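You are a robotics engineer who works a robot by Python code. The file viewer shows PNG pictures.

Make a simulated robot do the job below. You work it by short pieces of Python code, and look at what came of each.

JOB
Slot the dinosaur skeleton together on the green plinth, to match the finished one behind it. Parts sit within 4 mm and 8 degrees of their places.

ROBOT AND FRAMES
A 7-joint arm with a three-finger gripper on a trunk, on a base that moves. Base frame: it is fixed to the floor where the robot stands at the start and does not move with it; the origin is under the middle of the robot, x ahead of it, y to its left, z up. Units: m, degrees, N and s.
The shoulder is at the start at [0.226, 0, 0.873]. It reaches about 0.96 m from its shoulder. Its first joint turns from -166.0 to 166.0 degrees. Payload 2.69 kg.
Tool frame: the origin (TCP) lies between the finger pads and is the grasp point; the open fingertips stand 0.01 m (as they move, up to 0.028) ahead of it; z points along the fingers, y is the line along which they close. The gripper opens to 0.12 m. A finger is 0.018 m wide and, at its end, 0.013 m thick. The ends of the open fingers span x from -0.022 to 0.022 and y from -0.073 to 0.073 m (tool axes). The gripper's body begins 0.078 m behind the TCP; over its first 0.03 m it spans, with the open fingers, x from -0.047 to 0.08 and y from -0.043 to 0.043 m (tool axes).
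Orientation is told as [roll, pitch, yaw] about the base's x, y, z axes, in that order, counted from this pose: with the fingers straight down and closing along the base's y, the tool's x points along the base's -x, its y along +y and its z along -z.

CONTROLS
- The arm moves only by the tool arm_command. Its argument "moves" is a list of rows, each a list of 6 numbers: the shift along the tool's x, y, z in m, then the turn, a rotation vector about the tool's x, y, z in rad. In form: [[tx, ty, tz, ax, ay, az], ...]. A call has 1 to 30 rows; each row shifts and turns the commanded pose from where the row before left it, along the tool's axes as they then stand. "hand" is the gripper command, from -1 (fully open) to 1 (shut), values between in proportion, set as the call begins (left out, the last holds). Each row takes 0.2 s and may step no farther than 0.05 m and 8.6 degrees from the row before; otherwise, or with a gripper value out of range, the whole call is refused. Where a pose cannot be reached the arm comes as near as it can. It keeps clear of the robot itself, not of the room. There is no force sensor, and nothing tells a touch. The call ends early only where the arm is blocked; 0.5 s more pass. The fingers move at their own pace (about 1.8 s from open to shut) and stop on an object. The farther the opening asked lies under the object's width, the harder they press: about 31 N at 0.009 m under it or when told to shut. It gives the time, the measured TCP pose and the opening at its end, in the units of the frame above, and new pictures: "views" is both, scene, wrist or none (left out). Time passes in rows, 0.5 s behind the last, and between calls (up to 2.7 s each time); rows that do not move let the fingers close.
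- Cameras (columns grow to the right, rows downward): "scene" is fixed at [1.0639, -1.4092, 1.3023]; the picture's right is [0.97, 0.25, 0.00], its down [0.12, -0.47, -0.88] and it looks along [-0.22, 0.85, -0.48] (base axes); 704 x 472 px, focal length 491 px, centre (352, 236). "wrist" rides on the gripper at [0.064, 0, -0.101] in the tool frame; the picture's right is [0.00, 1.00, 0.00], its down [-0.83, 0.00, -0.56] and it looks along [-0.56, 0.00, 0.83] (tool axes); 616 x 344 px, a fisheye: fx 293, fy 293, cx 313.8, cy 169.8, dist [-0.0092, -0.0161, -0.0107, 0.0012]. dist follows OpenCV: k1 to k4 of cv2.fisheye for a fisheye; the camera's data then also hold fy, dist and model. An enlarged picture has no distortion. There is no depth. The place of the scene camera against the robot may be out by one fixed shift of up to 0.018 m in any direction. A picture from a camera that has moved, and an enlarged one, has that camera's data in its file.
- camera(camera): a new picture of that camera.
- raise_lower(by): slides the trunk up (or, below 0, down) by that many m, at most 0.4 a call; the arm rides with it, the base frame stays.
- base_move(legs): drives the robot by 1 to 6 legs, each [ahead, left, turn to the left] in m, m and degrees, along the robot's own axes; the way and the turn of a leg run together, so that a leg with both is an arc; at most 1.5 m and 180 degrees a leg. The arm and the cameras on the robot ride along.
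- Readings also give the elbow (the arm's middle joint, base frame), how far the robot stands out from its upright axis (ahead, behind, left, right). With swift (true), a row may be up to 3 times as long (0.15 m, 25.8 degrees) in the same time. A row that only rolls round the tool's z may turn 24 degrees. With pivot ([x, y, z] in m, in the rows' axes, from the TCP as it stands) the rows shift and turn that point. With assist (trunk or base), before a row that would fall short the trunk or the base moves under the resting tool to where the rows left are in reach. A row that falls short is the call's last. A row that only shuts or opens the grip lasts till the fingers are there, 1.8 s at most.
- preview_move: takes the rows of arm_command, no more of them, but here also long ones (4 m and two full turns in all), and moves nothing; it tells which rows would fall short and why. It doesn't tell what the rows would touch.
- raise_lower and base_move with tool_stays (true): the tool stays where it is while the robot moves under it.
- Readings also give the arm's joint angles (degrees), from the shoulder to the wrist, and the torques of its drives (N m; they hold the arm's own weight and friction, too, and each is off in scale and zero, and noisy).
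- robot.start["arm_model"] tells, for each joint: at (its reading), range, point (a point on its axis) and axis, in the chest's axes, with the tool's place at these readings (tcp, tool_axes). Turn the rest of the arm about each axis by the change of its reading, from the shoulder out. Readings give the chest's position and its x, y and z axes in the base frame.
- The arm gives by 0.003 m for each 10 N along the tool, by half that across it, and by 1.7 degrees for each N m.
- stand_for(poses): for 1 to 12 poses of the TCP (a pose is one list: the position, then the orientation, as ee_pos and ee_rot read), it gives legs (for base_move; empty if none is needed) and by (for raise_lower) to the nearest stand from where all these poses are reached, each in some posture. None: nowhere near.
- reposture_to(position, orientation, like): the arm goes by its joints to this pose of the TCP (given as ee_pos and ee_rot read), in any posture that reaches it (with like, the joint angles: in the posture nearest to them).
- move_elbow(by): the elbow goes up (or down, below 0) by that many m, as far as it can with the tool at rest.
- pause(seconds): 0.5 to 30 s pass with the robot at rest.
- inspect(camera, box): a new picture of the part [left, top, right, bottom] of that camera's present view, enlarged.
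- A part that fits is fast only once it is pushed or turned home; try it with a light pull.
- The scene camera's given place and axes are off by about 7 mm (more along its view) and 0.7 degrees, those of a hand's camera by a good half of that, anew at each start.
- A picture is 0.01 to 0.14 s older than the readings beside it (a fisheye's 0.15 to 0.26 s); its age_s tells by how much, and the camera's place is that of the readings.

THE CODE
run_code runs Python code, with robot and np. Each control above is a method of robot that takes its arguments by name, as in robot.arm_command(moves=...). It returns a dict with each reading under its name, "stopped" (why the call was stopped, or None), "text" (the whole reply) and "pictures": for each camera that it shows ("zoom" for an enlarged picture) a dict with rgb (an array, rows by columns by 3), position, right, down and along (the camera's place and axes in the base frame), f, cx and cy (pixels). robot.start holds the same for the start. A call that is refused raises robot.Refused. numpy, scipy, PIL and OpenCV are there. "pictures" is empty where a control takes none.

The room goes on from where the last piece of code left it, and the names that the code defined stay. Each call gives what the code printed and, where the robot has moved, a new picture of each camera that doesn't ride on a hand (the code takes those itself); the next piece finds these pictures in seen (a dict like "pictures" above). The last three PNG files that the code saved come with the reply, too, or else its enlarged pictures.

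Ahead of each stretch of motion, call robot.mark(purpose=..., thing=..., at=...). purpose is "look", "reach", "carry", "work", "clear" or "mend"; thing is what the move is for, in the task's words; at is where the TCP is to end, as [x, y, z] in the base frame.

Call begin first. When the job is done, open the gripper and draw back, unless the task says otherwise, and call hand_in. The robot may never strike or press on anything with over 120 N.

Request:
begin()

```text
The code runs in /workdir/runs/start0.
time: 0.0
ee_pos: [0.4612, 0.2967, 0.999]
ee_rot: [0.1, 0.0, 0.0]
grip_width: 0.1201
joint angles: [7.9, 118.4, -55.2, 98.7, -52.9, 115.2, -71.6]
joint torques: [0.49, 13.88, 7.95, -4.71, -0.09, 0.07, -0.14]
elbow: [0.5324, -0.0123, 1.0649]
trunk travel left (down, up): [-0.45, 0.163]
robot x, y, heading: [0.0039, -0.0004, 0.0]
stands out: [0.608, 0.306, 0.378, 0.306]
chest position: [0.1259, 0.0007, 0.8731]
chest axes: [[1.0, 0.0, 0.0], [0.0, 1.0, 0.0], [0.0, 0.0, 1.0]]
at 0 s; pictures: scene
```

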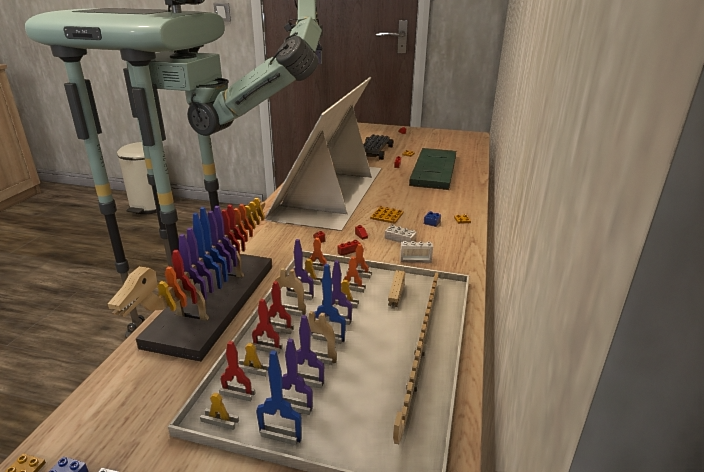

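```python
import json
print({k:(v if k not in('pictures',) else None) for k,v in robot.start.items()})
p=robot.start['pictures']['scene']
print({k:v for k,v in p.items() if k!='rgb'})
from PIL import Image
def save(pic,name):
    Image.fromarray(np.asarray(pic['rgb']).astype(np.uint8)).save(name)
r=robot.inspect(camera='scene',box=[90,170,310,370]); save(r['pictures']['zoom'],'z1.png'); print({k:v for k,v in r['pictures']['zoom'].items() if k!='rgb'}, r['pictures']['zoom']['rgb'].shape)
r=robot.inspect(camera='scene',box=[160,220,480,470]); save(r['pictures']['zoom'],'z2.png')
r=robot.camera(camera='wrist'); save(r['pictures']['wrist'],'w.png'); print({k:v for k,v in r['pictures']['wrist'].items() if k!='rgb'})
```

```text
{'stopped': None, 'text': 'time: 0.0\nee_pos: [0.4612, 0.2967, 0.999]\nee_rot: [0.1, 0.0, 0.0]\ngrip_width: 0.1201\njoint angles: [7.9, 118.4, -55.2, 98.7, -52.9, 115.2, -71.6]\njoint torques: [0.49, 13.88, 7.95, -4.71, -0.09, 0.07, -0.14]\nelbow: [0.5324, -0.0123, 1.0649]\ntrunk travel left (down, up): [-0.45, 0.163]\nrobot x, y, heading: [0.0039, -0.0004, 0.0]\nstands out: [0.608, 0.306, 0.378, 0.306]\nchest position: [0.1259, 0.0007, 0.8731]\nchest axes: [[1.0, 0.0, 0.0], [0.0, 1.0, 0.0], [0.0, 0.0, 1.0]]', 'time': 0.0, 'ee_pos': [0.4612, 0.2967, 0.999], 'ee_rot': [0.1, 0.0, 0.0], 'grip_width': 0.1201, 'joint angles': [7.9, 118.4, -55.2, 98.7, -52.9, 115.2, -71.6], 'joint torques': [0.49, 13.88, 7.95, -4.71, -0.09, 0.07, -0.14], 'elbow': [0.5324, -0.0123, 1.0649], 'trunk travel left (down, up)': [-0.45, 0.163], 'robot x, y, heading': [0.0039, -0.0004, 0.0], 'stands out': [0.608, 0.306, 0.378, 0.306], 'chest position': [0.1259, 0.0007, 0.8731], 'chest axes': [[1.0, 0.0, 0.0], [0.0, 1.0, 0.0], [0.0, 0.0, 1.0]], 'pictures': None, 'arm_model': {'at': [7.91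, 118.36, -55.17, 98.68, -52.94, 115.16, -71.61], 'range': [[-164.0, 164.0], [-66.0, 124.0], [-147.0, 147.0], [2.0, 147.0], [-164.0, 164.0], [-115.0, 115.0], [-172.0, 172.0]], 'point': [[0.1, 0.0, 0.1], [0.1, 0.0, 0.0], [0.1941, -0.0131, 0.0513], [0.4083, -0.0136, 0.1887], [0.405, 0.0856, 0.257], [0.3351, 0.2959, 0.3611], [0.3351, 0.2959, 0.2911]], 'axis': [[0.0, 0.0, -1.0], [-0.1376, -0.9905, 0.0], [0.8716, -0.1211, 0.475], [-0.4648, -0.5121, 0.7223], [-0.2854, 0.8589, 0.4252], [-0.949, -0.3154, 0.0001], [-0.0001, 0.0, -1.0]], 'slides': [False, False, False, False, False, False, False], 'tcp': [0.3351, 0.2959, 0.1257], 'tool_axes': [[-1.0, 0.0, 0.0001], [0.0, 1.0, 0.0], [-0.0001, 0.0, -1.0]]}}
{'position': array([ 1.0639, -1.4092,  1.3023]), 'right': array([0.9684, 0.2494, 0.    ]), 'down': array([ 0.1201, -0.4663, -0.8764]), 'along': array([-0.2186,  0.8487, -0.4815]), 'f': 491.2, 'cx': 352.0, 'cy': 236.0, 'age_s': 0.063}
{'position': array([ 1.0639, -1.4092,  1.3023]), 'right': array([0.9684, 0.2494, 0.    ]), 'down': array([ 0.1201, -0.4663, -0.8764]), 'along': array([-0.2186,  0.8487, -0.4815]), 'f': 1159.1, 'cx': 710.7, 'cy': 155.8, 'age_s': 0.063} (472, 704, 3)
{'position': array([0.3959, 0.2959, 1.0999]), 'right': array([-4.1e-03,  1.0e+00, -9.0e-04]), 'down': array([0.8318, 0.0039, 0.555 ]), 'along': array([ 0.555 ,  0.0015, -0.8318]), 'f': 293.0, 'cx': 313.8, 'cy': 169.8, 'fy': 293.0, 'dist': array([-0.0092, -0.0161, -0.0107,  0.0012]), 'model': 'fisheye', 'age_s': 0.227}
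at 0 s; pictures: z1.png, z2.png, w.png
```

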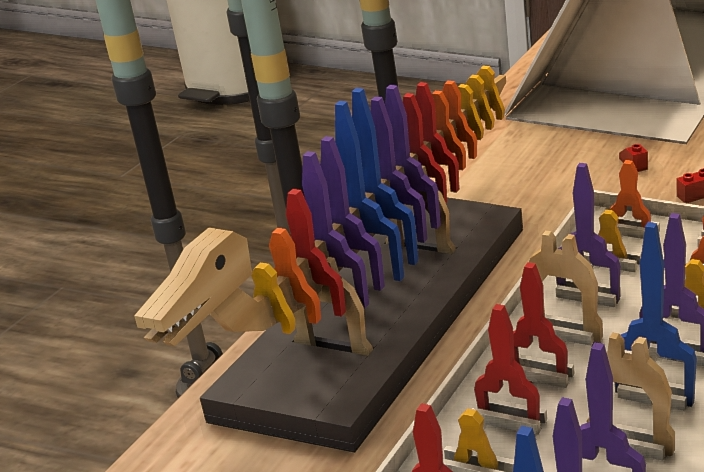

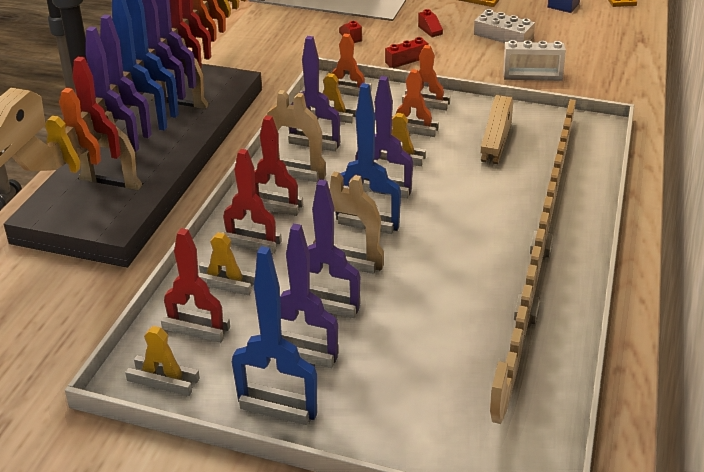

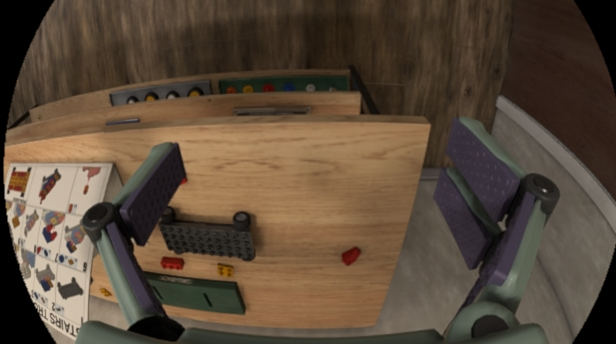

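```python
def zoom(cam,box,name):
    r=robot.inspect(camera=cam,box=box); p=r['pictures']['zoom']; save(p,name); return p
Z={}
Z['pl']=zoom('scene',[380,130,490,204],'z1.png')
Z['mid']=zoom('scene',[260,70,500,270],'z2.png')
Z['wpl']=zoom('wrist',[110,200,290,330],'z3.png')
```

```text
at 0 s; pictures: z1.png, z2.png, z3.png
```

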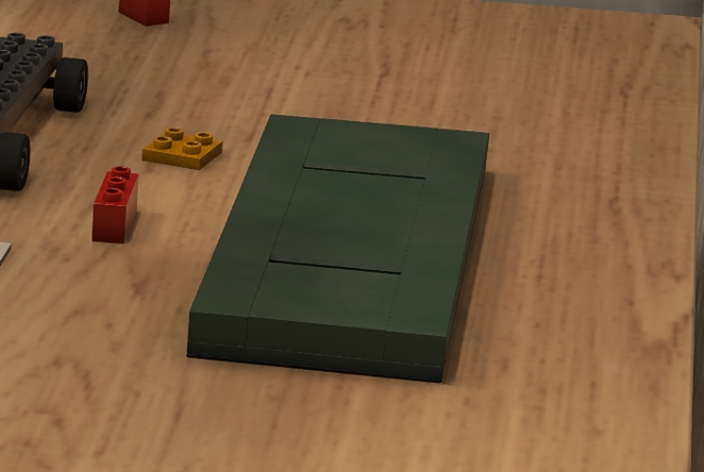

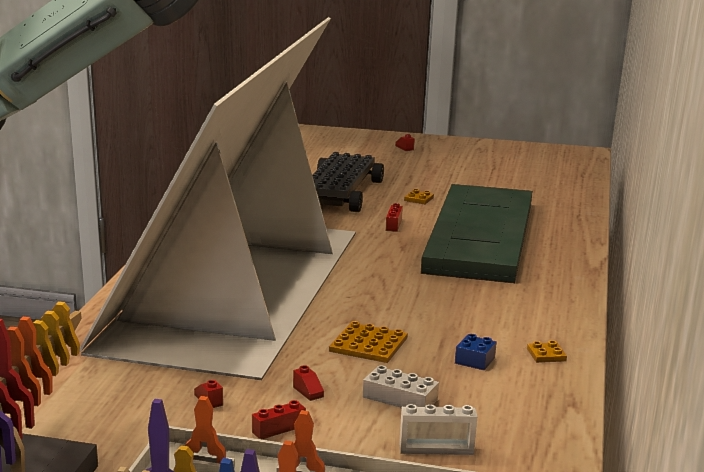

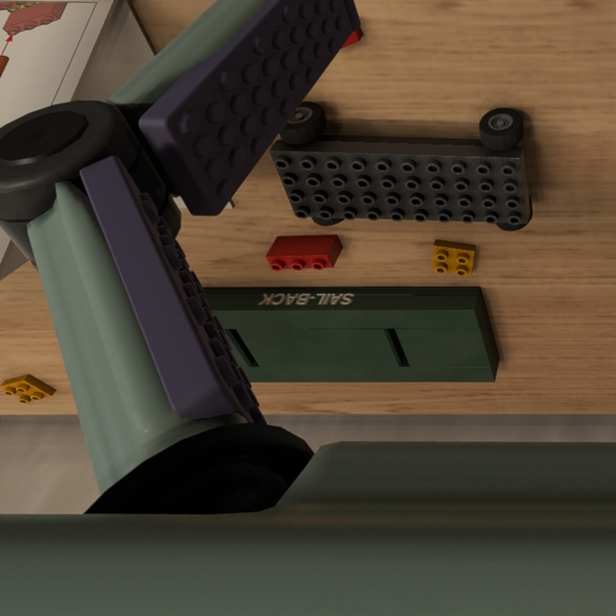

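```python
import cv2
def ray(p,u,v):
    if p.get('model')=='fisheye':
        K=np.array([[p['f'],0,p['cx']],[0,p['fy'],p['cy']],[0,0,1.]])
        x,y=cv2.fisheye.undistortPoints(np.array([[[u,v]]],float),K,np.array(p['dist'],float))[0,0]
    else:
        x=(u-p['cx'])/p['f']; y=(v-p['cy'])/p['f']
    d=np.array(p['along'])+x*np.array(p['right'])+y*np.array(p['down'])
    return np.array(p['position'],float),d/np.linalg.norm(d)
def onz(p,u,v,z):
    o,d=ray(p,u,v); return o+d*(z-o[2])/d[2]
def onp(p,u,v,ax,val):
    o,d=ray(p,u,v); return o+d*(val-o[ax])/d[ax]
def tri(*obs):
    A=np.zeros((3,3));b=np.zeros(3);R=[]
    for p,u,v in obs:
        o,d=ray(p,u,v);M=np.eye(3)-np.outer(d,d);A+=M;b+=M@o;R.append((o,M))
    X=np.linalg.solve(A,b)
    return X,[round(float(np.linalg.norm(M@(X-o))),4) for o,M in R]
def proj(p,X):
    X=np.atleast_2d(X)-np.array(p['position'])
    c=np.stack([X@np.array(p['right']),X@np.array(p['down']),X@np.array(p['along'])],1)
    if p.get('model')=='fisheye':
        r=np.hypot(c[:,0],c[:,1]);th=np.arctan2(r,c[:,2]);k=p['dist']
        td=th*(1+k[0]*th**2+k[1]*th**4+k[2]*th**6+k[3]*th**8)
        return np.stack([p['cx']+p['f']*td*c[:,0]/r,p['cy']+p['fy']*td*c[:,1]/r],1)
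    return np.stack([p['cx']+p['f']*c[:,0]/c[:,2],p['cy']+p['f']*c[:,1]/c[:,2]],1)
np.set_printoptions(precision=4,suppress=True,linewidth=160)
a=Z['pl'];b=Z['wpl']
print({k:v for k,v in b.items() if k!='rgb'})
print('plinth far-near(x small) top',tri((a,271,115),(b,478,309)))
print('plinth far (x large) top',tri((a,489,133),(b,496,381)))
print('slot far',tri((a,304,167),(b,390,329)),tri((a,425,177),(b,405,366)))
print('slot near',tri((a,270,261),(b,228,329)),tri((a,401,272),(b,251,366)))
print('yellow',tri((a,183,145),(b,454,260)))
Z['m']=zoom('scene',[100,185,280,365],'z1.png')
Z['t1']=zoom('scene',[270,225,390,345],'z2.png')
Z['t2']=zoom('scene',[190,300,350,460],'z3.png')
```

```text
{'position': array([0.3959, 0.2959, 1.0999]), 'right': array([-0.0041,  1.    , -0.0009]), 'down': array([0.8318, 0.0039, 0.555 ]), 'along': array([ 0.555 ,  0.0015, -0.8318]), 'f': 668.3, 'cx': 670.5, 'cy': 9.8, 'age_s': 0.227}
plinth far-near(x small) top (array([0.9013, 0.1409, 0.7826]), [0.0, 0.0])
plinth far (x large) top (array([1.0114, 0.1401, 0.7831]), [0.0004, 0.0004])
slot far (array([0.9275, 0.0637, 0.7839]), [0.0004, 0.0004]) (array([0.9858, 0.0636, 0.7838]), [0.0001, 0.0001])
slot near (array([ 0.9276, -0.0706,  0.7851]), [0.0003, 0.0003]) (array([ 0.9859, -0.0713,  0.7853]), [0.0009, 0.0009])
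yellow (array([0.8589, 0.125 , 0.7678]), [0.0006, 0.0006])
at 0 s; pictures: z1.png, z2.png, z3.png
```

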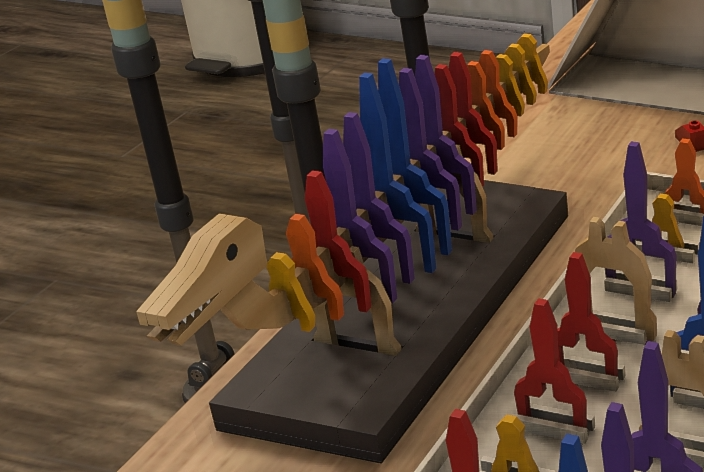

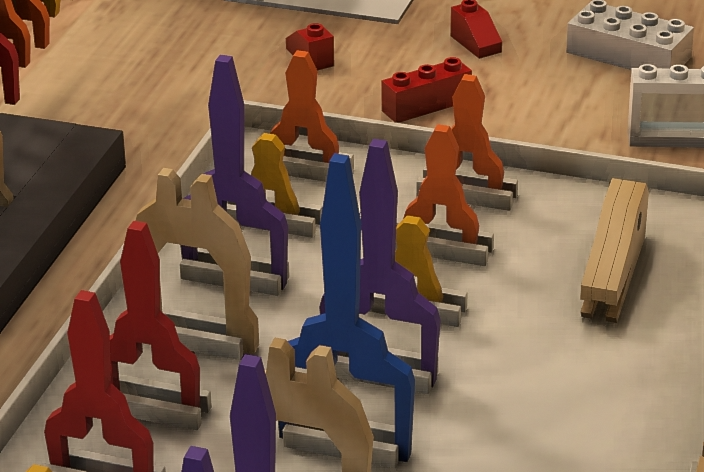

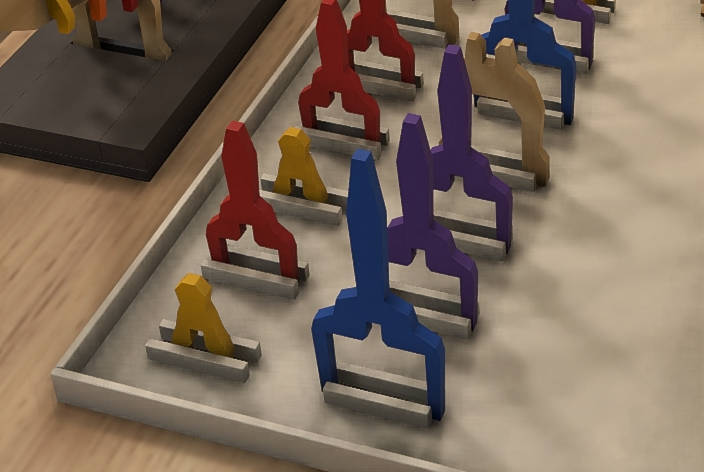

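```python
S=robot.camera(camera='scene')['pictures']['scene']
W0=robot.camera(camera='wrist')['pictures']['wrist']
for n,uv in dict(tray_nl=(169,436),tray_fr=(467,281),tab_far_r=(490,132),tab_edge1=(270,215),tab_edge2=(0,462),card1=(266,223),card2=(353,229),card3=(380,168),model1=(137,349),model2=(203,361),model3=(272,268),tab_r=(480,470)).items():
    print(n,onz(S,*uv,0.76))
print('pl near',onz(a,189,311,0.784),onz(a,446,337,0.784), onp(a,187,356,1,onz(a,189,311,0.784)[1]))
for n,uv in dict(tabcorner=(430,124),tabedge=(200,121),tabfar=(378,325),dr1=(360,93),dr2=(350,70)).items():
    print(n,onz(W0,*uv,0.76))
print('card top',tri((S,371,77),(W0,83,344)))
Z['wf1']=zoom('wrist',[400,90,600,340],'z1.png')
Z['wf2']=zoom('wrist',[0,40,400,200],'z2.png')
Z['rob']=zoom('scene',[0,0,380,340],'z3.png')
```

```text
tray_nl [ 0.7207 -1.0431  0.76  ]
tray_fr [ 1.0824 -0.5748  0.76  ]
tab_far_r [1.1153 0.4553 0.76  ]
tab_edge1 [ 0.5932 -0.3992  0.76  ]
tab_edge2 [ 0.5384 -1.13    0.76  ]
card1 [ 0.6009 -0.442   0.76  ]
card2 [ 0.8114 -0.4196  0.76  ]
card3 [ 0.7928 -0.0127  0.76  ]
model1 [ 0.5758 -0.9073  0.76  ]
model2 [ 0.693  -0.9055  0.76  ]
model3 [ 0.6929 -0.6261  0.76  ]
tab_r [ 1.1188 -0.992   0.76  ]
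pl near [ 0.9009 -0.1356  0.784 ] [ 1.0118 -0.1373  0.784 ] [ 0.9012 -0.1356  0.7628]
tabcorner [0.5482 0.4519 0.76  ]
tabedge [0.5453 0.1448 0.76  ]
tabfar [1.1138 0.4678 0.76  ]
dr1 [0.5097 0.3524 0.76  ]
dr2 [0.4809 0.3387 0.76  ]
card top (array([ 0.765 , -0.0498,  1.031 ]), [0.0053, 0.0053])
at 0 s; pictures: z1.png, z2.png, z3.png
```

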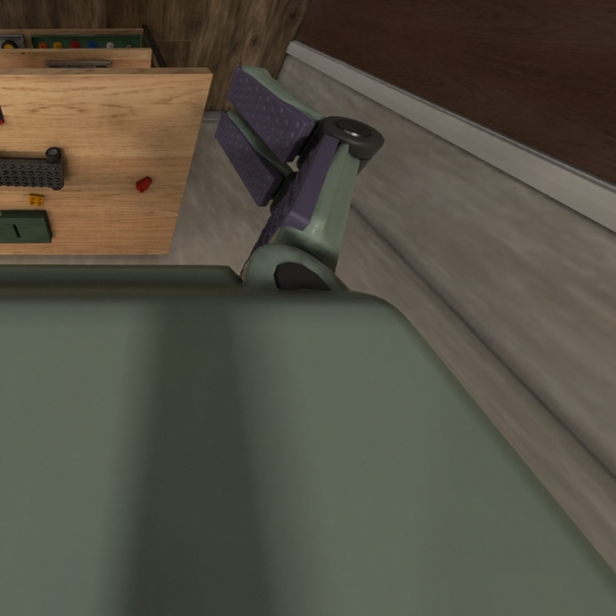

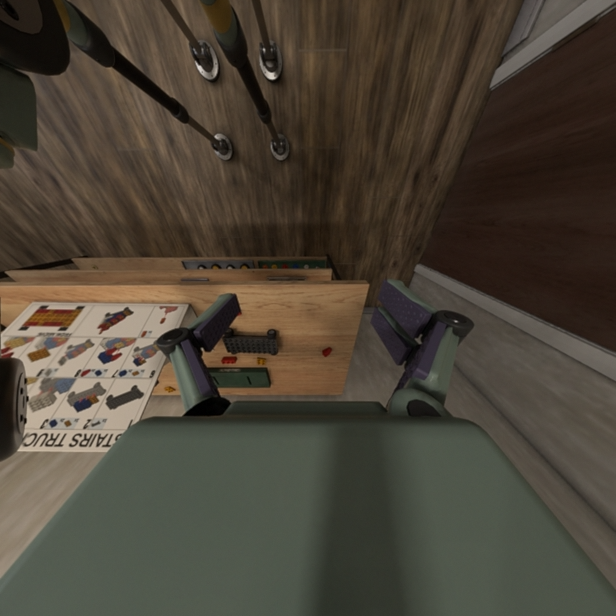

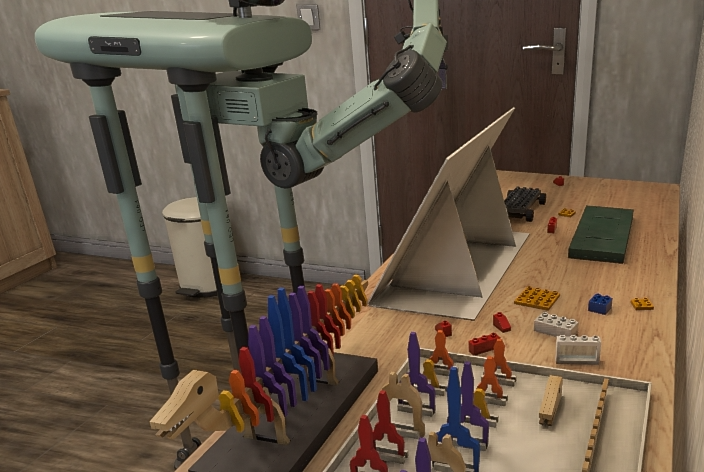

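```python
Z['m1']=zoom('scene',[105,245,222,323],'z1.png')
Z['m2']=zoom('scene',[150,200,267,278],'z2.png')
Z['m3']=zoom('scene',[150,255,267,333],'z3.png')
```

```text
at 0 s; pictures: z1.png, z2.png, z3.png
```

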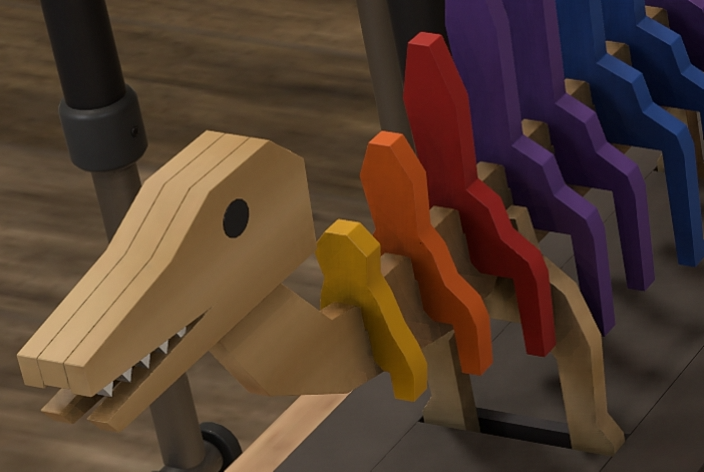

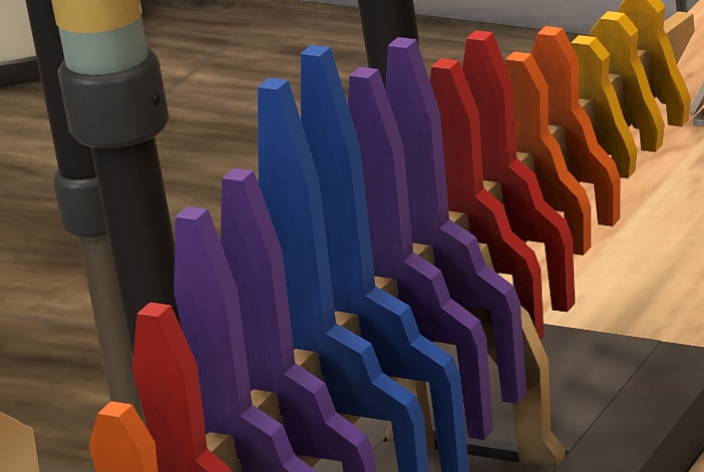

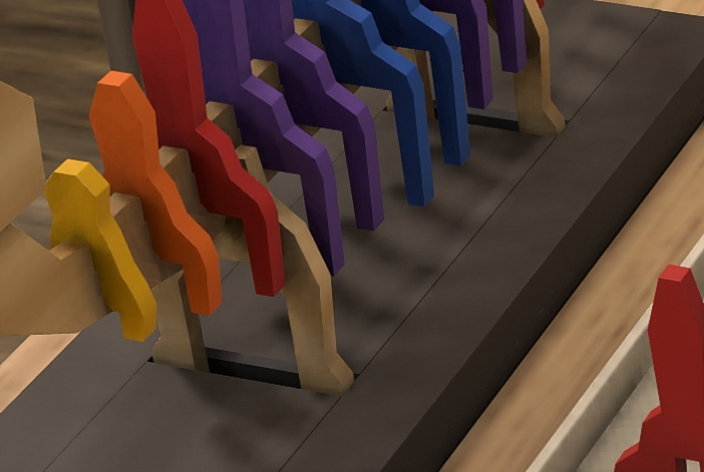

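```python
Z['s1']=zoom('scene',[350,260,467,338],'z1.png')
Z['s2']=zoom('scene',[360,320,477,398],'z2.png')
Z['s3']=zoom('scene',[350,375,467,453],'z3.png')
```

```text
at 0 s; pictures: z1.png, z2.png, z3.png
```

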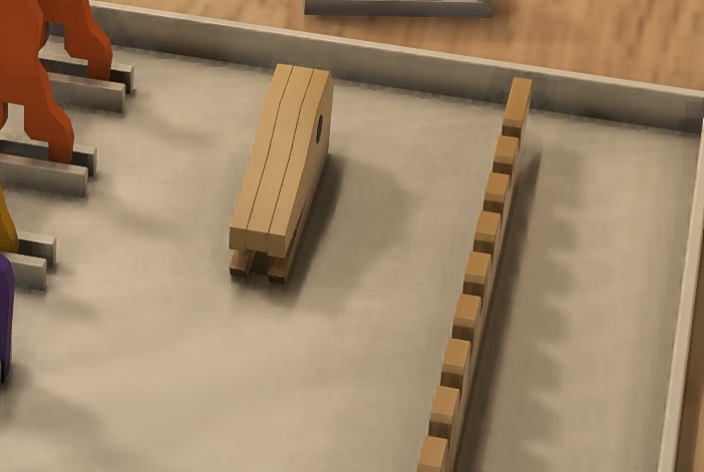

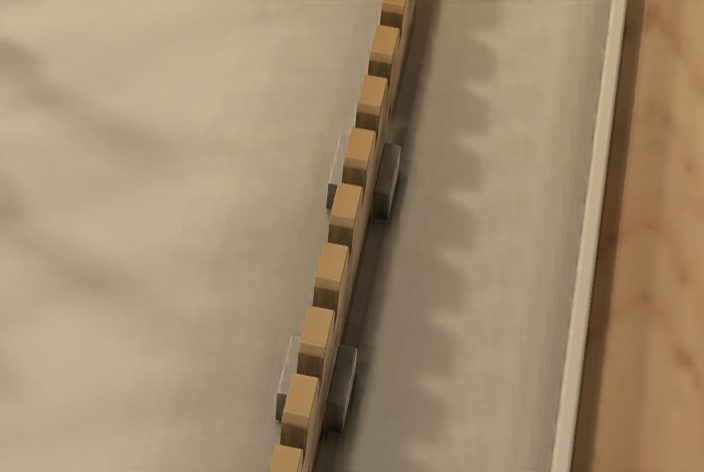

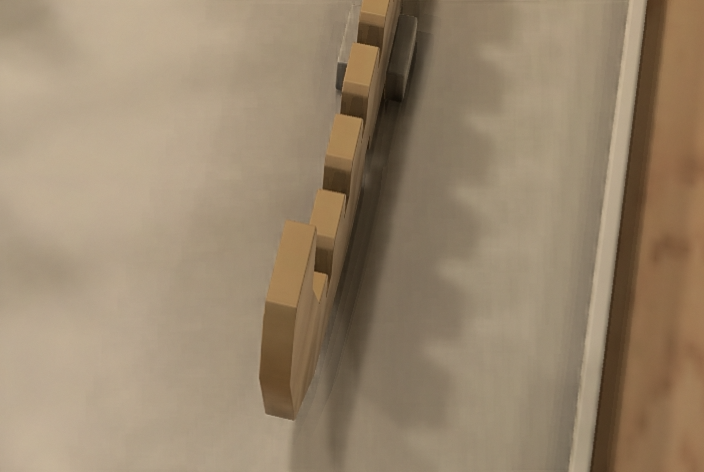

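```python
m1,m2,m3=Z['m1'],Z['m2'],Z['m3']
m=Z['m']
zt=0.784
print('model plinth top', onz(m,210,404,zt),onz(m,380,435,zt),onz(m,568,193,zt))
print('bottom', onp(m,382,462,1,onz(m,380,435,zt)[1]))
print('slots', onz(m3,152,343,zt),onz(m3,148,361,zt),onz(m3,357,375,zt),onz(m3,344,393,zt), onz(m3,566,119,zt),onz(m3,556,133,zt))
xc=(onz(m,210,404,zt)[0]+onz(m,380,435,zt)[0])/2
print(xc)
tops=[(m1,345,227),(m1,386,139),(m1,426,39),(m2,193,213),(m2,238,175),(m2,274,84),(m2,316,50),(m2,364,73),(m2,403,43),(m2,445,64),(m2,481,36),(m2,519,57),(m2,550,32),(m2,587,40),(m2,615,16)]
for t in tops: print(onp(*t,0,xc))
print('skull',[onp(m1,*uv,0,xc) for uv in [(52,361),(52,388),(238,135),(175,187),(148,242)]])
```

```text
model plinth top [ 0.5813 -0.9099  0.784 ] [ 0.6948 -0.9088  0.784 ] [ 0.6963 -0.6278  0.784 ]
bottom [ 0.6926 -0.9088  0.7625]
slots [ 0.6029 -0.8318  0.784 ] [ 0.6064 -0.8394  0.784 ] [ 0.6666 -0.8304  0.784 ] [ 0.667  -0.8386  0.784 ] [ 0.6664 -0.6959  0.784 ] [ 0.6669 -0.7041  0.784 ]
0.6380713145284418
[ 0.6381 -0.8903  0.8887]
[ 0.6381 -0.8684  0.901 ]
[ 0.6381 -0.8452  0.917 ]
[ 0.6381 -0.8224  0.9332]
[ 0.6381 -0.8004  0.9331]
[ 0.6381 -0.7772  0.949 ]
[ 0.6381 -0.7549  0.9489]
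[ 0.6381 -0.7329  0.9314]
[ 0.6381 -0.71    0.9304]
[ 0.6381 -0.6884  0.9135]
[ 0.6381 -0.6651  0.9122]
[ 0.6381 -0.6434  0.8949]
[ 0.6381 -0.6214  0.8936]
[ 0.6381 -0.5968  0.8795]
[ 0.6381 -0.5749  0.8784]
skull [array([ 0.6381, -0.9893,  0.9193]), array([ 0.6381, -0.9913,  0.9136]), array([ 0.6381, -0.919 ,  0.9333]), array([ 0.6381, -0.9422,  0.9338]), array([ 0.6381, -0.9542,  0.9268])]
at 0 s; pictures: none, as the robot has not moved
```

```python
Z['a1']=zoom('scene',[190,335,367,453],'z1.png')
Z['a2']=zoom('scene',[235,275,375,369],'z2.png')
Z['a3']=zoom('scene',[265,232,385,312],'z3.png')
```

```text
at 0 s; pictures: z1.png, z2.png, z3.png
```

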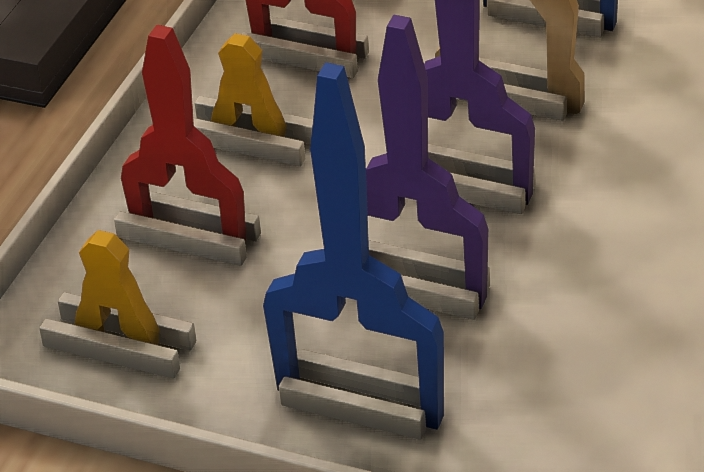

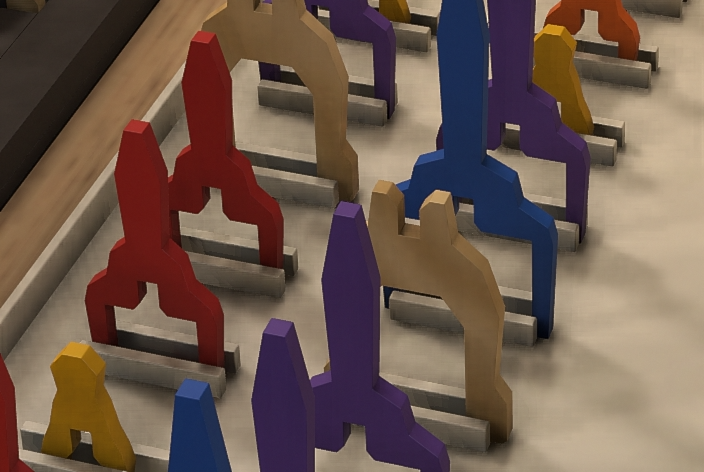

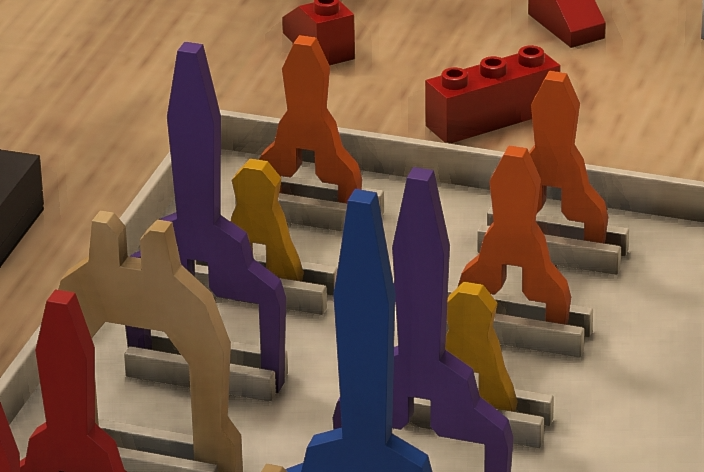

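```python
a1,a2,a3=Z['a1'],Z['a2'],Z['a3']
zf=0.766
# front rail: front-bottom-right corner, top centre of the part
obs={'Y_a':(a1,(178,377),(104,239)),'R_a':(a1,(240,264),(163,32)),'Y_b':(a1,(302,166),(240,40)),'R_b':(a2,(221,398),(138,127)),'R_c':(a2,(281,297),(204,38)),
'L_a':(a2,(336,207),None),'P_a':(a3,(272,399),(191,48)),'Y_c':(a3,(322,314),(256,165)),'O_a':(a3,(380,231),(307,41)),
'B_a':(a1,(422,437),(333,71)),'P_b':(a1,(476,319),(399,22)),'P_c':(a1,(524,212),None),'L_b':(a2,(487,451),None),'B_b':(a2,(534,345),None),'P_d':(a2,(576,250),None),'Y_d':(a3,(541,447),(470,288)),'O_b':(a3,(582,357),(516,151)),'O_c':(a3,(618,274),(557,77))}
for k,(p,c,t) in obs.items():
    C=onz(p,*c,zf)
    print(k,C, onp(p,*t,1,C[1]+0.009) if t else '')
C=onz(a1,178,377,zf)
print('rail',onz(a1,42,346,zf),onp(a1,178,358,1,C[1]),onz(a1,192,350,zf),onz(a1,195,345,zf))
yb=onz(a1,422,437,zf)[1]+0.0055
print('blue outline',[onp(a1,*uv,1,yb) for uv in [(321,77),(341,79),(311,150),(355,157),(323,252),(357,260),(339,297),(356,300),(339,311),(356,314),(330,322),(363,328),(264,305),(435,332),(437,430),(297,268),(392,283)]])
yl=onz(a2,487,451,zf)[1]+0.0055
print('leg outline',[onp(a2,*uv,1,yl) for uv in [(374,192),(391,194),(425,203),(444,205),(399,212),(419,215),(399,234),(419,238),(449,240),(487,290),(506,445),(468,425),(440,295)]])
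```

```text
Y_a [ 0.8028 -1.0164  0.766 ] [ 0.778  -1.0074  0.8138]
R_a [ 0.8022 -0.9666  0.766 ] [ 0.7801 -0.9576  0.8599]
Y_b [ 0.8046 -0.9171  0.766 ] [ 0.7805 -0.9081  0.8145]
R_b [ 0.8054 -0.8676  0.766 ] [ 0.7823 -0.8586  0.86  ]
R_c [ 0.8065 -0.8175  0.766 ] [ 0.783  -0.8085  0.8593]
L_a [ 0.8081 -0.7678  0.766 ] 
P_a [ 0.8088 -0.7178  0.766 ] [ 0.7854 -0.7088  0.8836]
Y_c [ 0.8098 -0.6694  0.766 ] [ 0.7861 -0.6604  0.8141]
O_a [ 0.8138 -0.6168  0.766 ] [ 0.787  -0.6078  0.8318]
B_a [ 0.8894 -1.0182  0.766 ] [ 0.8666 -1.0092  0.9074]
P_b [ 0.8909 -0.9688  0.766 ] [ 0.8671 -0.9598  0.8849]
P_c [ 0.8921 -0.9182  0.766 ] 
L_b [ 0.8929 -0.8692  0.766 ] 
B_b [ 0.894  -0.8193  0.766 ] 
P_d [ 0.8949 -0.7696  0.766 ] 
Y_d [ 0.8962 -0.7207  0.766 ] [ 0.8717 -0.7117  0.8143]
O_b [ 0.8976 -0.6716  0.766 ] [ 0.8734 -0.6626  0.834 ]
O_c [ 0.8983 -0.6223  0.766 ] [ 0.8746 -0.6133  0.8334]
rail [ 0.7526 -1.0162  0.766 ] [ 0.804  -1.0164  0.7755] [ 0.8024 -1.0051  0.766 ] [ 0.8025 -1.0029  0.766 ]
blue outline [array([ 0.8643, -1.0127,  0.9077]), array([ 0.8706, -1.0127,  0.9083]), array([ 0.8585, -1.0127,  0.8776]), array([ 0.8727, -1.0127,  0.8782]), array([ 0.8588, -1.0127,  0.835 ]), array([ 0.87  , -1.0127,  0.8346]), array([ 0.8626, -1.0127,  0.8163]), array([ 0.8683, -1.0127,  0.8166]), array([ 0.8621, -1.0127,  0.8099]), array([ 0.8678, -1.0127,  0.8102]), array([ 0.8585, -1.0127,  0.8039]), array([ 0.8698, -1.0127,  0.8044]), array([ 0.836 , -1.0127,  0.8052]), array([ 0.8942, -1.0127,  0.8096]), array([ 0.8924, -1.0127,  0.7636]), array([ 0.8492, -1.0127,  0.8254]), array([ 0.8811, -1.0127,  0.8276])]
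leg outline [array([ 0.8586, -0.8637,  0.8541]), array([ 0.8638, -0.8637,  0.8544]), array([ 0.8742, -0.8637,  0.8531]), array([ 0.88  , -0.8637,  0.8535]), array([ 0.866 , -0.8637,  0.8482]), array([ 0.8722, -0.8637,  0.8483]), array([ 0.8657, -0.8637,  0.84  ]), array([ 0.8719, -0.8637,  0.8398]), array([ 0.8812, -0.8637,  0.8409]), array([ 0.8925, -0.8637,  0.8244]), array([ 0.8974, -0.8637,  0.7645]), array([ 0.8853, -0.8637,  0.7698]), array([ 0.8778, -0.8637,  0.8194])]
at 0 s; pictures: none, as the robot has not moved
```

```python
from scipy.spatial.transform import Rotation as Rot, Slerp
R0=np.diag([-1.,1,-1])
def Rof(rot): return Rot.from_euler('xyz',rot,degrees=True).as_matrix()@R0
ST={'r':robot.start}
LOG=[]
def upd(r,show=True):
    ST['r']=r; LOG.append({k:v for k,v in r.items() if k not in('pictures','text')})
    if show: print('t',r['time'],'pos',r['ee_pos'],'rot',r['ee_rot'],'w',r['grip_width'],'elbow',r['elbow'],'base',r['robot x, y, heading'],'chest z',r['chest position'][2],'\n  q',r['joint angles'],'tau',r['joint torques'],'stopped',r['stopped'])
    return r
def cur(): return np.array(ST['r']['ee_pos'],float),Rof(ST['r']['ee_rot'])
def make_rows(wps,rot=None,vmax=0.045,vend=0.012,vstart=0.02,acc=0.014,blend=0.04,start=None,rot_span=(0,1),wmax=8.0):
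    p0,Rs=cur() if start is None else start
    P=[p0]+[np.array(w,float) for w in wps]
    # corner blending with quadratic Beziers
    pts=[P[0]]
    for i in range(1,len(P)-1):
        a_,b_,c_=P[i-1],P[i],P[i+1]
        la,lc=np.linalg.norm(a_-b_),np.linalg.norm(c_-b_)
        bl=blend[i-1] if hasattr(blend,'__len__') else blend
        s=b_+(a_-b_)/la*min(bl,la*0.5); e=b_+(c_-b_)/lc*min(bl,lc*0.5)
        for t in np.linspace(0,1,15): pts.append((1-t)**2*s+2*t*(1-t)*b_+t*t*e)
    pts.append(P[-1]); pts=np.array(pts)
    s=np.r_[0,np.cumsum(np.linalg.norm(np.diff(pts,axis=0),axis=1))]; L=s[-1]
    Re=Rs if rot is None else Rof(rot)
    rv=Rot.from_matrix(Rs.T@Re).as_rotvec(); ang=np.degrees(np.linalg.norm(rv))
    if ang>1e-6 and L>1e-6: vmax=min(vmax,wmax/ang*L*(rot_span[1]-rot_span[0])*0.98)
    n=1
    while True:
        i=np.arange(n); v=np.minimum(np.minimum(vstart+acc*i,vend+acc*(n-1-i)),vmax)
        if v.sum()>=L: break
        n+=1
    ss=np.cumsum(v)/v.sum()
    rows=[];pp,Rp=p0,Rs
    for f in ss:
        p=np.array([np.interp(f*L,s,pts[:,k]) for k in range(3)])
        g=np.clip((f-rot_span[0])/(rot_span[1]-rot_span[0]),0,1)
        Rn=Rs@Rot.from_rotvec(rv*g).as_matrix()
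        rows.append([float(x) for x in np.r_[Rp.T@(p-pp),Rot.from_matrix(Rp.T@Rn).as_rotvec()]])
        pp,Rp=p,Rn
    return rows
def handcmd(w): return float(np.clip(1-2*w/0.12,-1,1))
def go(wps,rot=None,hand=None,hold=0,**kw):
    rows=make_rows(wps,rot,**kw)+[[0]*6]*hold
    assert len(rows)<=30,len(rows)
    a_=dict(moves=rows)
    if hand is not None: a_['hand']=hand
    return upd(robot.arm_command(**a_))
def drive(x,y):
    bx,by,h=ST['r']['robot x, y, heading']; c,s_=np.cos(np.radians(h)),np.sin(np.radians(h))
    dx,dy=x-bx,y-by
    return upd(robot.base_move(legs=[[float(c*dx+s_*dy),float(-s_*dx+c*dy),float(-h)]]))
print(robot.stand_for(poses=[[0.784,-0.759,0.86,0,0,0],[0.87,-0.86,0.86,0,0,0]])['text'])
print(robot.stand_for(poses=[[0.956,-0.07,0.86,0,0,0],[0.956,0.2,0.86,0,0,0]])['text'])
yl=onz(a2,336,207,zf)[1]+0.0055
print('legA',[onp(a3,*uv,1,yl) for uv in [(93,221),(109,223),(147,230),(164,232),(118,243),(141,246),(119,265),(141,268)]])
Z['fl']=zoom('scene',[0,150,200,420],'z1.png')
Z['wd']=zoom('wrist',[0,60,130,150],'z2.png')
Z['wd2']=zoom('wrist',[100,60,380,130],'z3.png')
```

```text
legs: [[0.3, -0.45, 0.0]]
by: 0.0
legs: [[0.225, 0.075, 0.0]]
by: 0.0
legA [array([ 0.7733, -0.7623,  0.8539]), array([ 0.7783, -0.7623,  0.854 ]), array([ 0.7898, -0.7623,  0.8535]), array([ 0.795 , -0.7623,  0.8537]), array([ 0.7806, -0.7623,  0.8476]), array([ 0.7876, -0.7623,  0.8477]), array([ 0.7803, -0.7623,  0.84  ]), array([ 0.7871, -0.7623,  0.8401])]
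at 0 s; pictures: scene, z1.png, z2.png, z3.png
```

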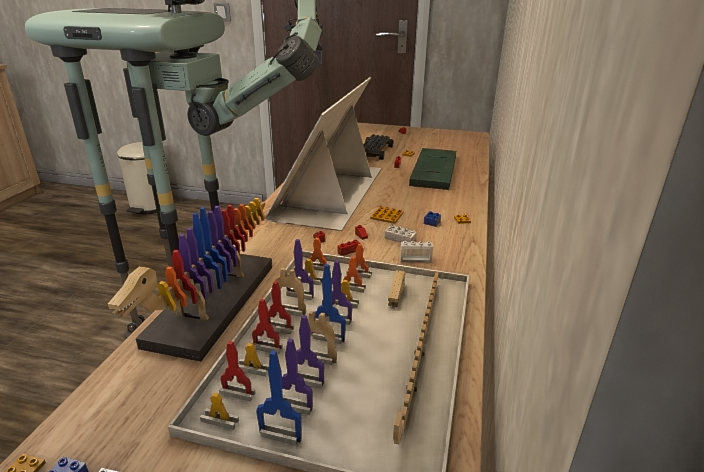

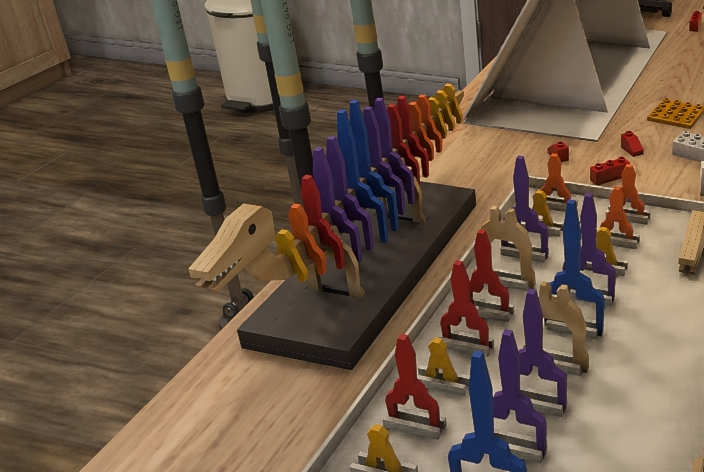

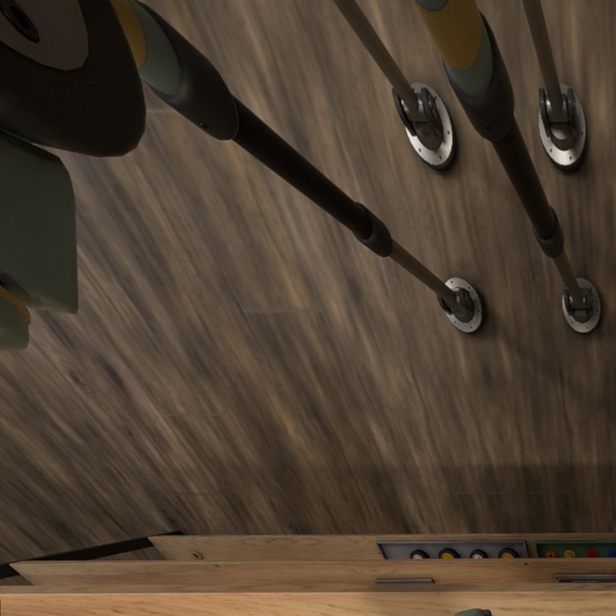

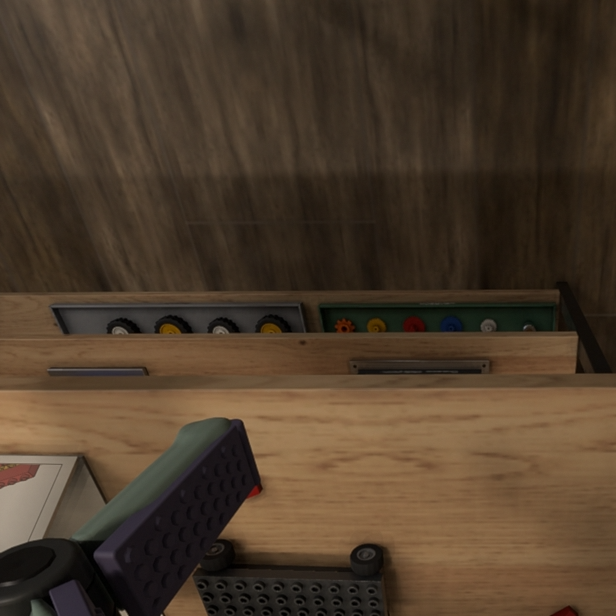

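```python
robot.mark(purpose='reach',thing='first leg piece',at=[0.784,-0.759,0.862])
upd(robot.raise_lower(by=0.15))
drive(0.19,-0.55)
rows=make_rows([[0.74,-0.68,1.14],[0.784,-0.759,1.02]],rot=[0,0,0],blend=0.12)
print(len(rows)); print(robot.preview_move(moves=rows)['text'])
```

```text
t 2.5 pos [0.4613, 0.2957, 1.1486] rot [0.1, 0.0, 0.0] w 0.1201 elbow [0.5323, -0.0132, 1.2122] base [0.0039, -0.0004, 0.0] chest z 1.023 
  q [7.9, 118.3, -55.2, 98.7, -52.9, 115.2, -71.6] tau [0.02, 14.5, 8.32, -5.16, 0.05, 0.18, -0.23] stopped None
t 7.2 pos [0.6458, -0.2495, 1.1488] rot [0.1, 0.1, 0.2] w 0.1201 elbow [0.7183, -0.5587, 1.2108] base [0.187, -0.5484, 0.1] chest z 1.0229 
  q [7.9, 118.4, -55.1, 98.6, -52.9, 115.2, -71.6] tau [0.23, 14.42, 7.87, -5.24, -0.04, 0.2, -0.15] stopped None
15
would fall short: row 10 (row 10: the arm would meet the robot's body; short by 0.02 m and 0.0 degrees; another posture of the arm reaches the last pose; with assist the robot looks for a place from which the rows are in reach)
at 7 s; pictures: scene
```

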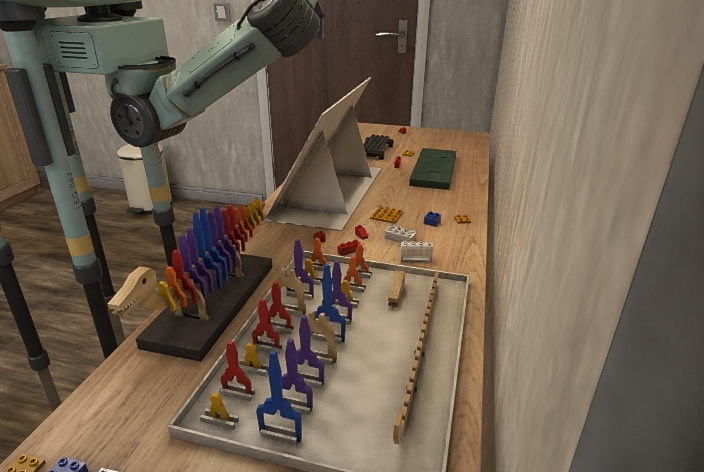

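```python
AM=robot.start['arm_model']
def fk(q,chest=None):
    T=np.eye(4);pts=[]
    for i in range(7):
        ax=np.array(AM['axis'][i],float);ax/=np.linalg.norm(ax);pt=np.array(AM['point'][i])
        pts.append((T@np.r_[pt,1])[:3])
        Rm=Rot.from_rotvec(ax*np.radians(q[i]-AM['at'][i])).as_matrix()
        Ti=np.eye(4);Ti[:3,:3]=Rm;Ti[:3,3]=pt-Rm@pt
        T=T@Ti
    tcp=(T@np.r_[AM['tcp'],1])[:3];Rt=T[:3,:3]@np.array(AM['tool_axes']).T
    pts=np.array(pts+[tcp])
    if chest is not None: pts=pts+np.array(chest)
    return pts,Rt
print(fk(ST['r']['joint angles'],ST['r']['chest position'])[0])
for wps in ([[0.82,-0.5,1.14],[0.784,-0.759,1.02]],[[0.84,-0.52,1.10],[0.82,-0.72,1.0],[0.784,-0.759,0.98]],[[0.86,-0.5,1.12],[0.87,-0.86,1.02]],[[0.86,-0.5,1.12],[0.87,-0.80,1.0],[0.87,-0.86,0.86]],[[0.84,-0.52,1.10],[0.82,-0.72,1.0],[0.784,-0.759,0.86]]):
    rows=make_rows(wps,rot=[0,0,0],blend=0.1)
    r=robot.preview_move(moves=rows);print(len(rows),{k:v for k,v in r.items() if k!='pictures'})
```

```text
[[ 0.4117 -0.5469  1.1229]
 [ 0.4117 -0.5469  1.0229]
 [ 0.5058 -0.56    1.0743]
 [ 0.7199 -0.5605  1.2118]
 [ 0.7166 -0.4614  1.2803]
 [ 0.6467 -0.2512  1.3847]
 [ 0.6467 -0.2512  1.3147]
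 [ 0.6466 -0.251   1.1493]]
15 {'stopped': None, 'text': 'every row is in reach', 'every row is in reach': ''}
16 {'stopped': None, 'text': 'every row is in reach', 'every row is in reach': ''}
18 {'stopped': None, 'text': 'every row is in reach', 'every row is in reach': ''}
20 {'stopped': None, 'text': 'every row is in reach', 'every row is in reach': ''}
18 {'stopped': None, 'text': 'every row is in reach', 'every row is in reach': ''}
at 7 s; pictures: scene
```

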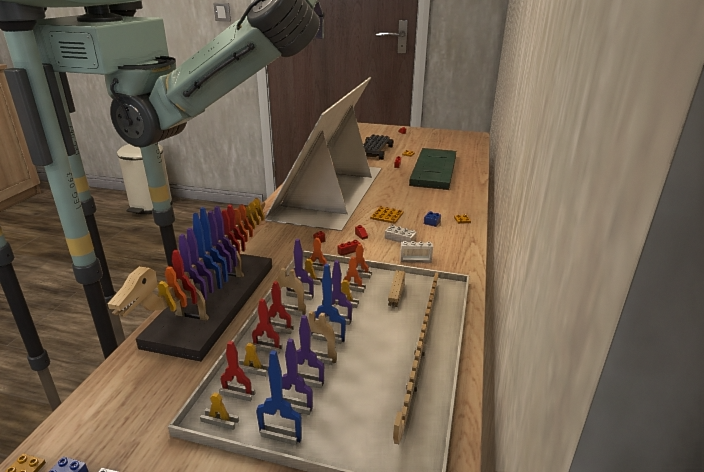

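```python
go([[0.82,-0.5,1.14],[0.784,-0.759,0.98]],rot=[0,0,0],hand=0.55,blend=0.1)
def wpic(name=None):
    p=robot.camera(camera='wrist')['pictures']['wrist']
    if name: Image.fromarray(p['rgb']).resize((1232,688),Image.LANCZOS).save(name)
    return p
W1=wpic('w.png')
Z['h1']=zoom('scene',[200,80,400,280],'z1.png')
```

```text
t 11.0 pos [0.7838, -0.7602, 0.9804] rot [-0.2, -0.1, 0.3] w 0.0272 elbow [0.46, -0.8913, 1.1233] base [0.1871, -0.5486, 0.1] chest z 1.0216 
  q [87.8, 104.9, -70.4, 110.0, -69.1, 102.5, -153.1] tau [-0.06, 16.47, 9.62, -3.44, -0.1, 0.23, -0.13] stopped None
at 11 s; pictures: scene, w.png, z1.png
```

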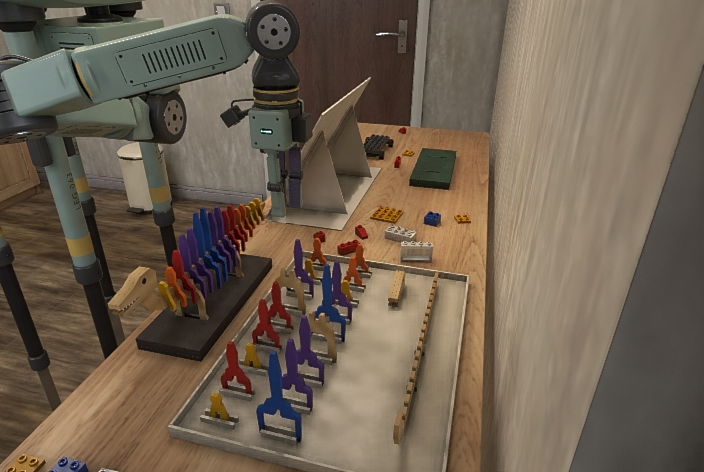

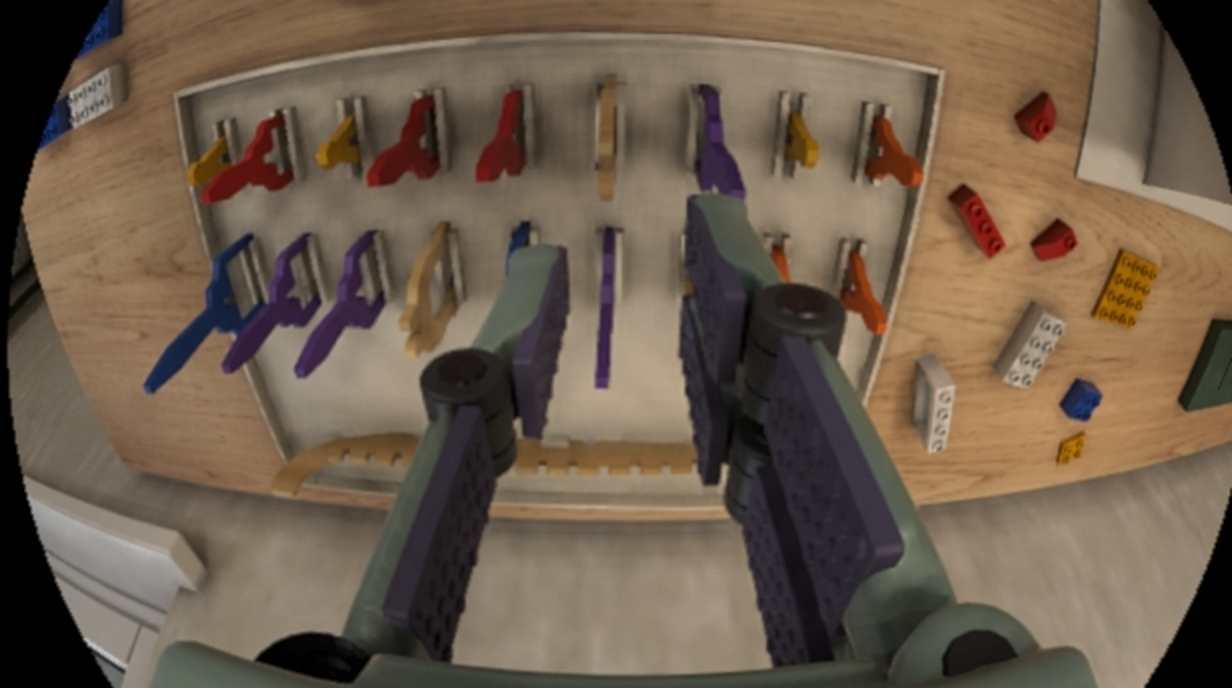

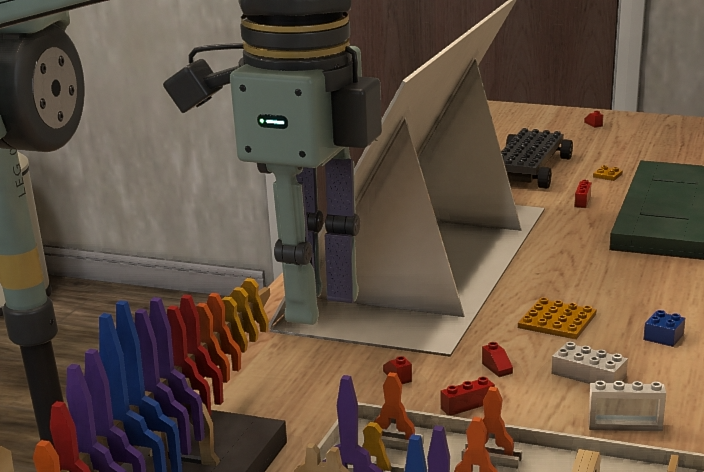

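```python
Z['w1a']=zoom('wrist',[255,25,355,125],'z1.png')
Z['w1b']=zoom('wrist',[125,180,245,270],'z2.png')
Z['w1c']=zoom('wrist',[245,180,355,270],'z3.png')
for k in ['w1a','w1b','w1c']: print({kk:v for kk,v in Z[k].items() if kk!='rgb'})
```

```text
{'position': array([ 0.7202, -0.761 ,  1.0816]), 'right': array([-0.0086,  1.    , -0.0039]), 'down': array([0.8302, 0.0093, 0.5576]), 'along': array([ 0.5576,  0.0015, -0.8302]), 'f': 1557.5, 'cx': 360.9, 'cy': 856.1, 'age_s': 0.244}
{'position': array([ 0.7202, -0.761 ,  1.0816]), 'right': array([-0.0086,  1.    , -0.0039]), 'down': array([0.8302, 0.0093, 0.5576]), 'along': array([ 0.5576,  0.0015, -0.8302]), 'f': 1092.5, 'cx': 877.4, 'cy': 55.8, 'age_s': 0.244}
{'position': array([ 0.7202, -0.761 ,  1.0816]), 'right': array([-0.0086,  1.    , -0.0039]), 'down': array([0.8302, 0.0093, 0.5576]), 'along': array([ 0.5576,  0.0015, -0.8302]), 'f': 1550.1, 'cx': 386.9, 'cy': -1.2, 'age_s': 0.244}
at 11 s; pictures: z1.png, z2.png, z3.png
```

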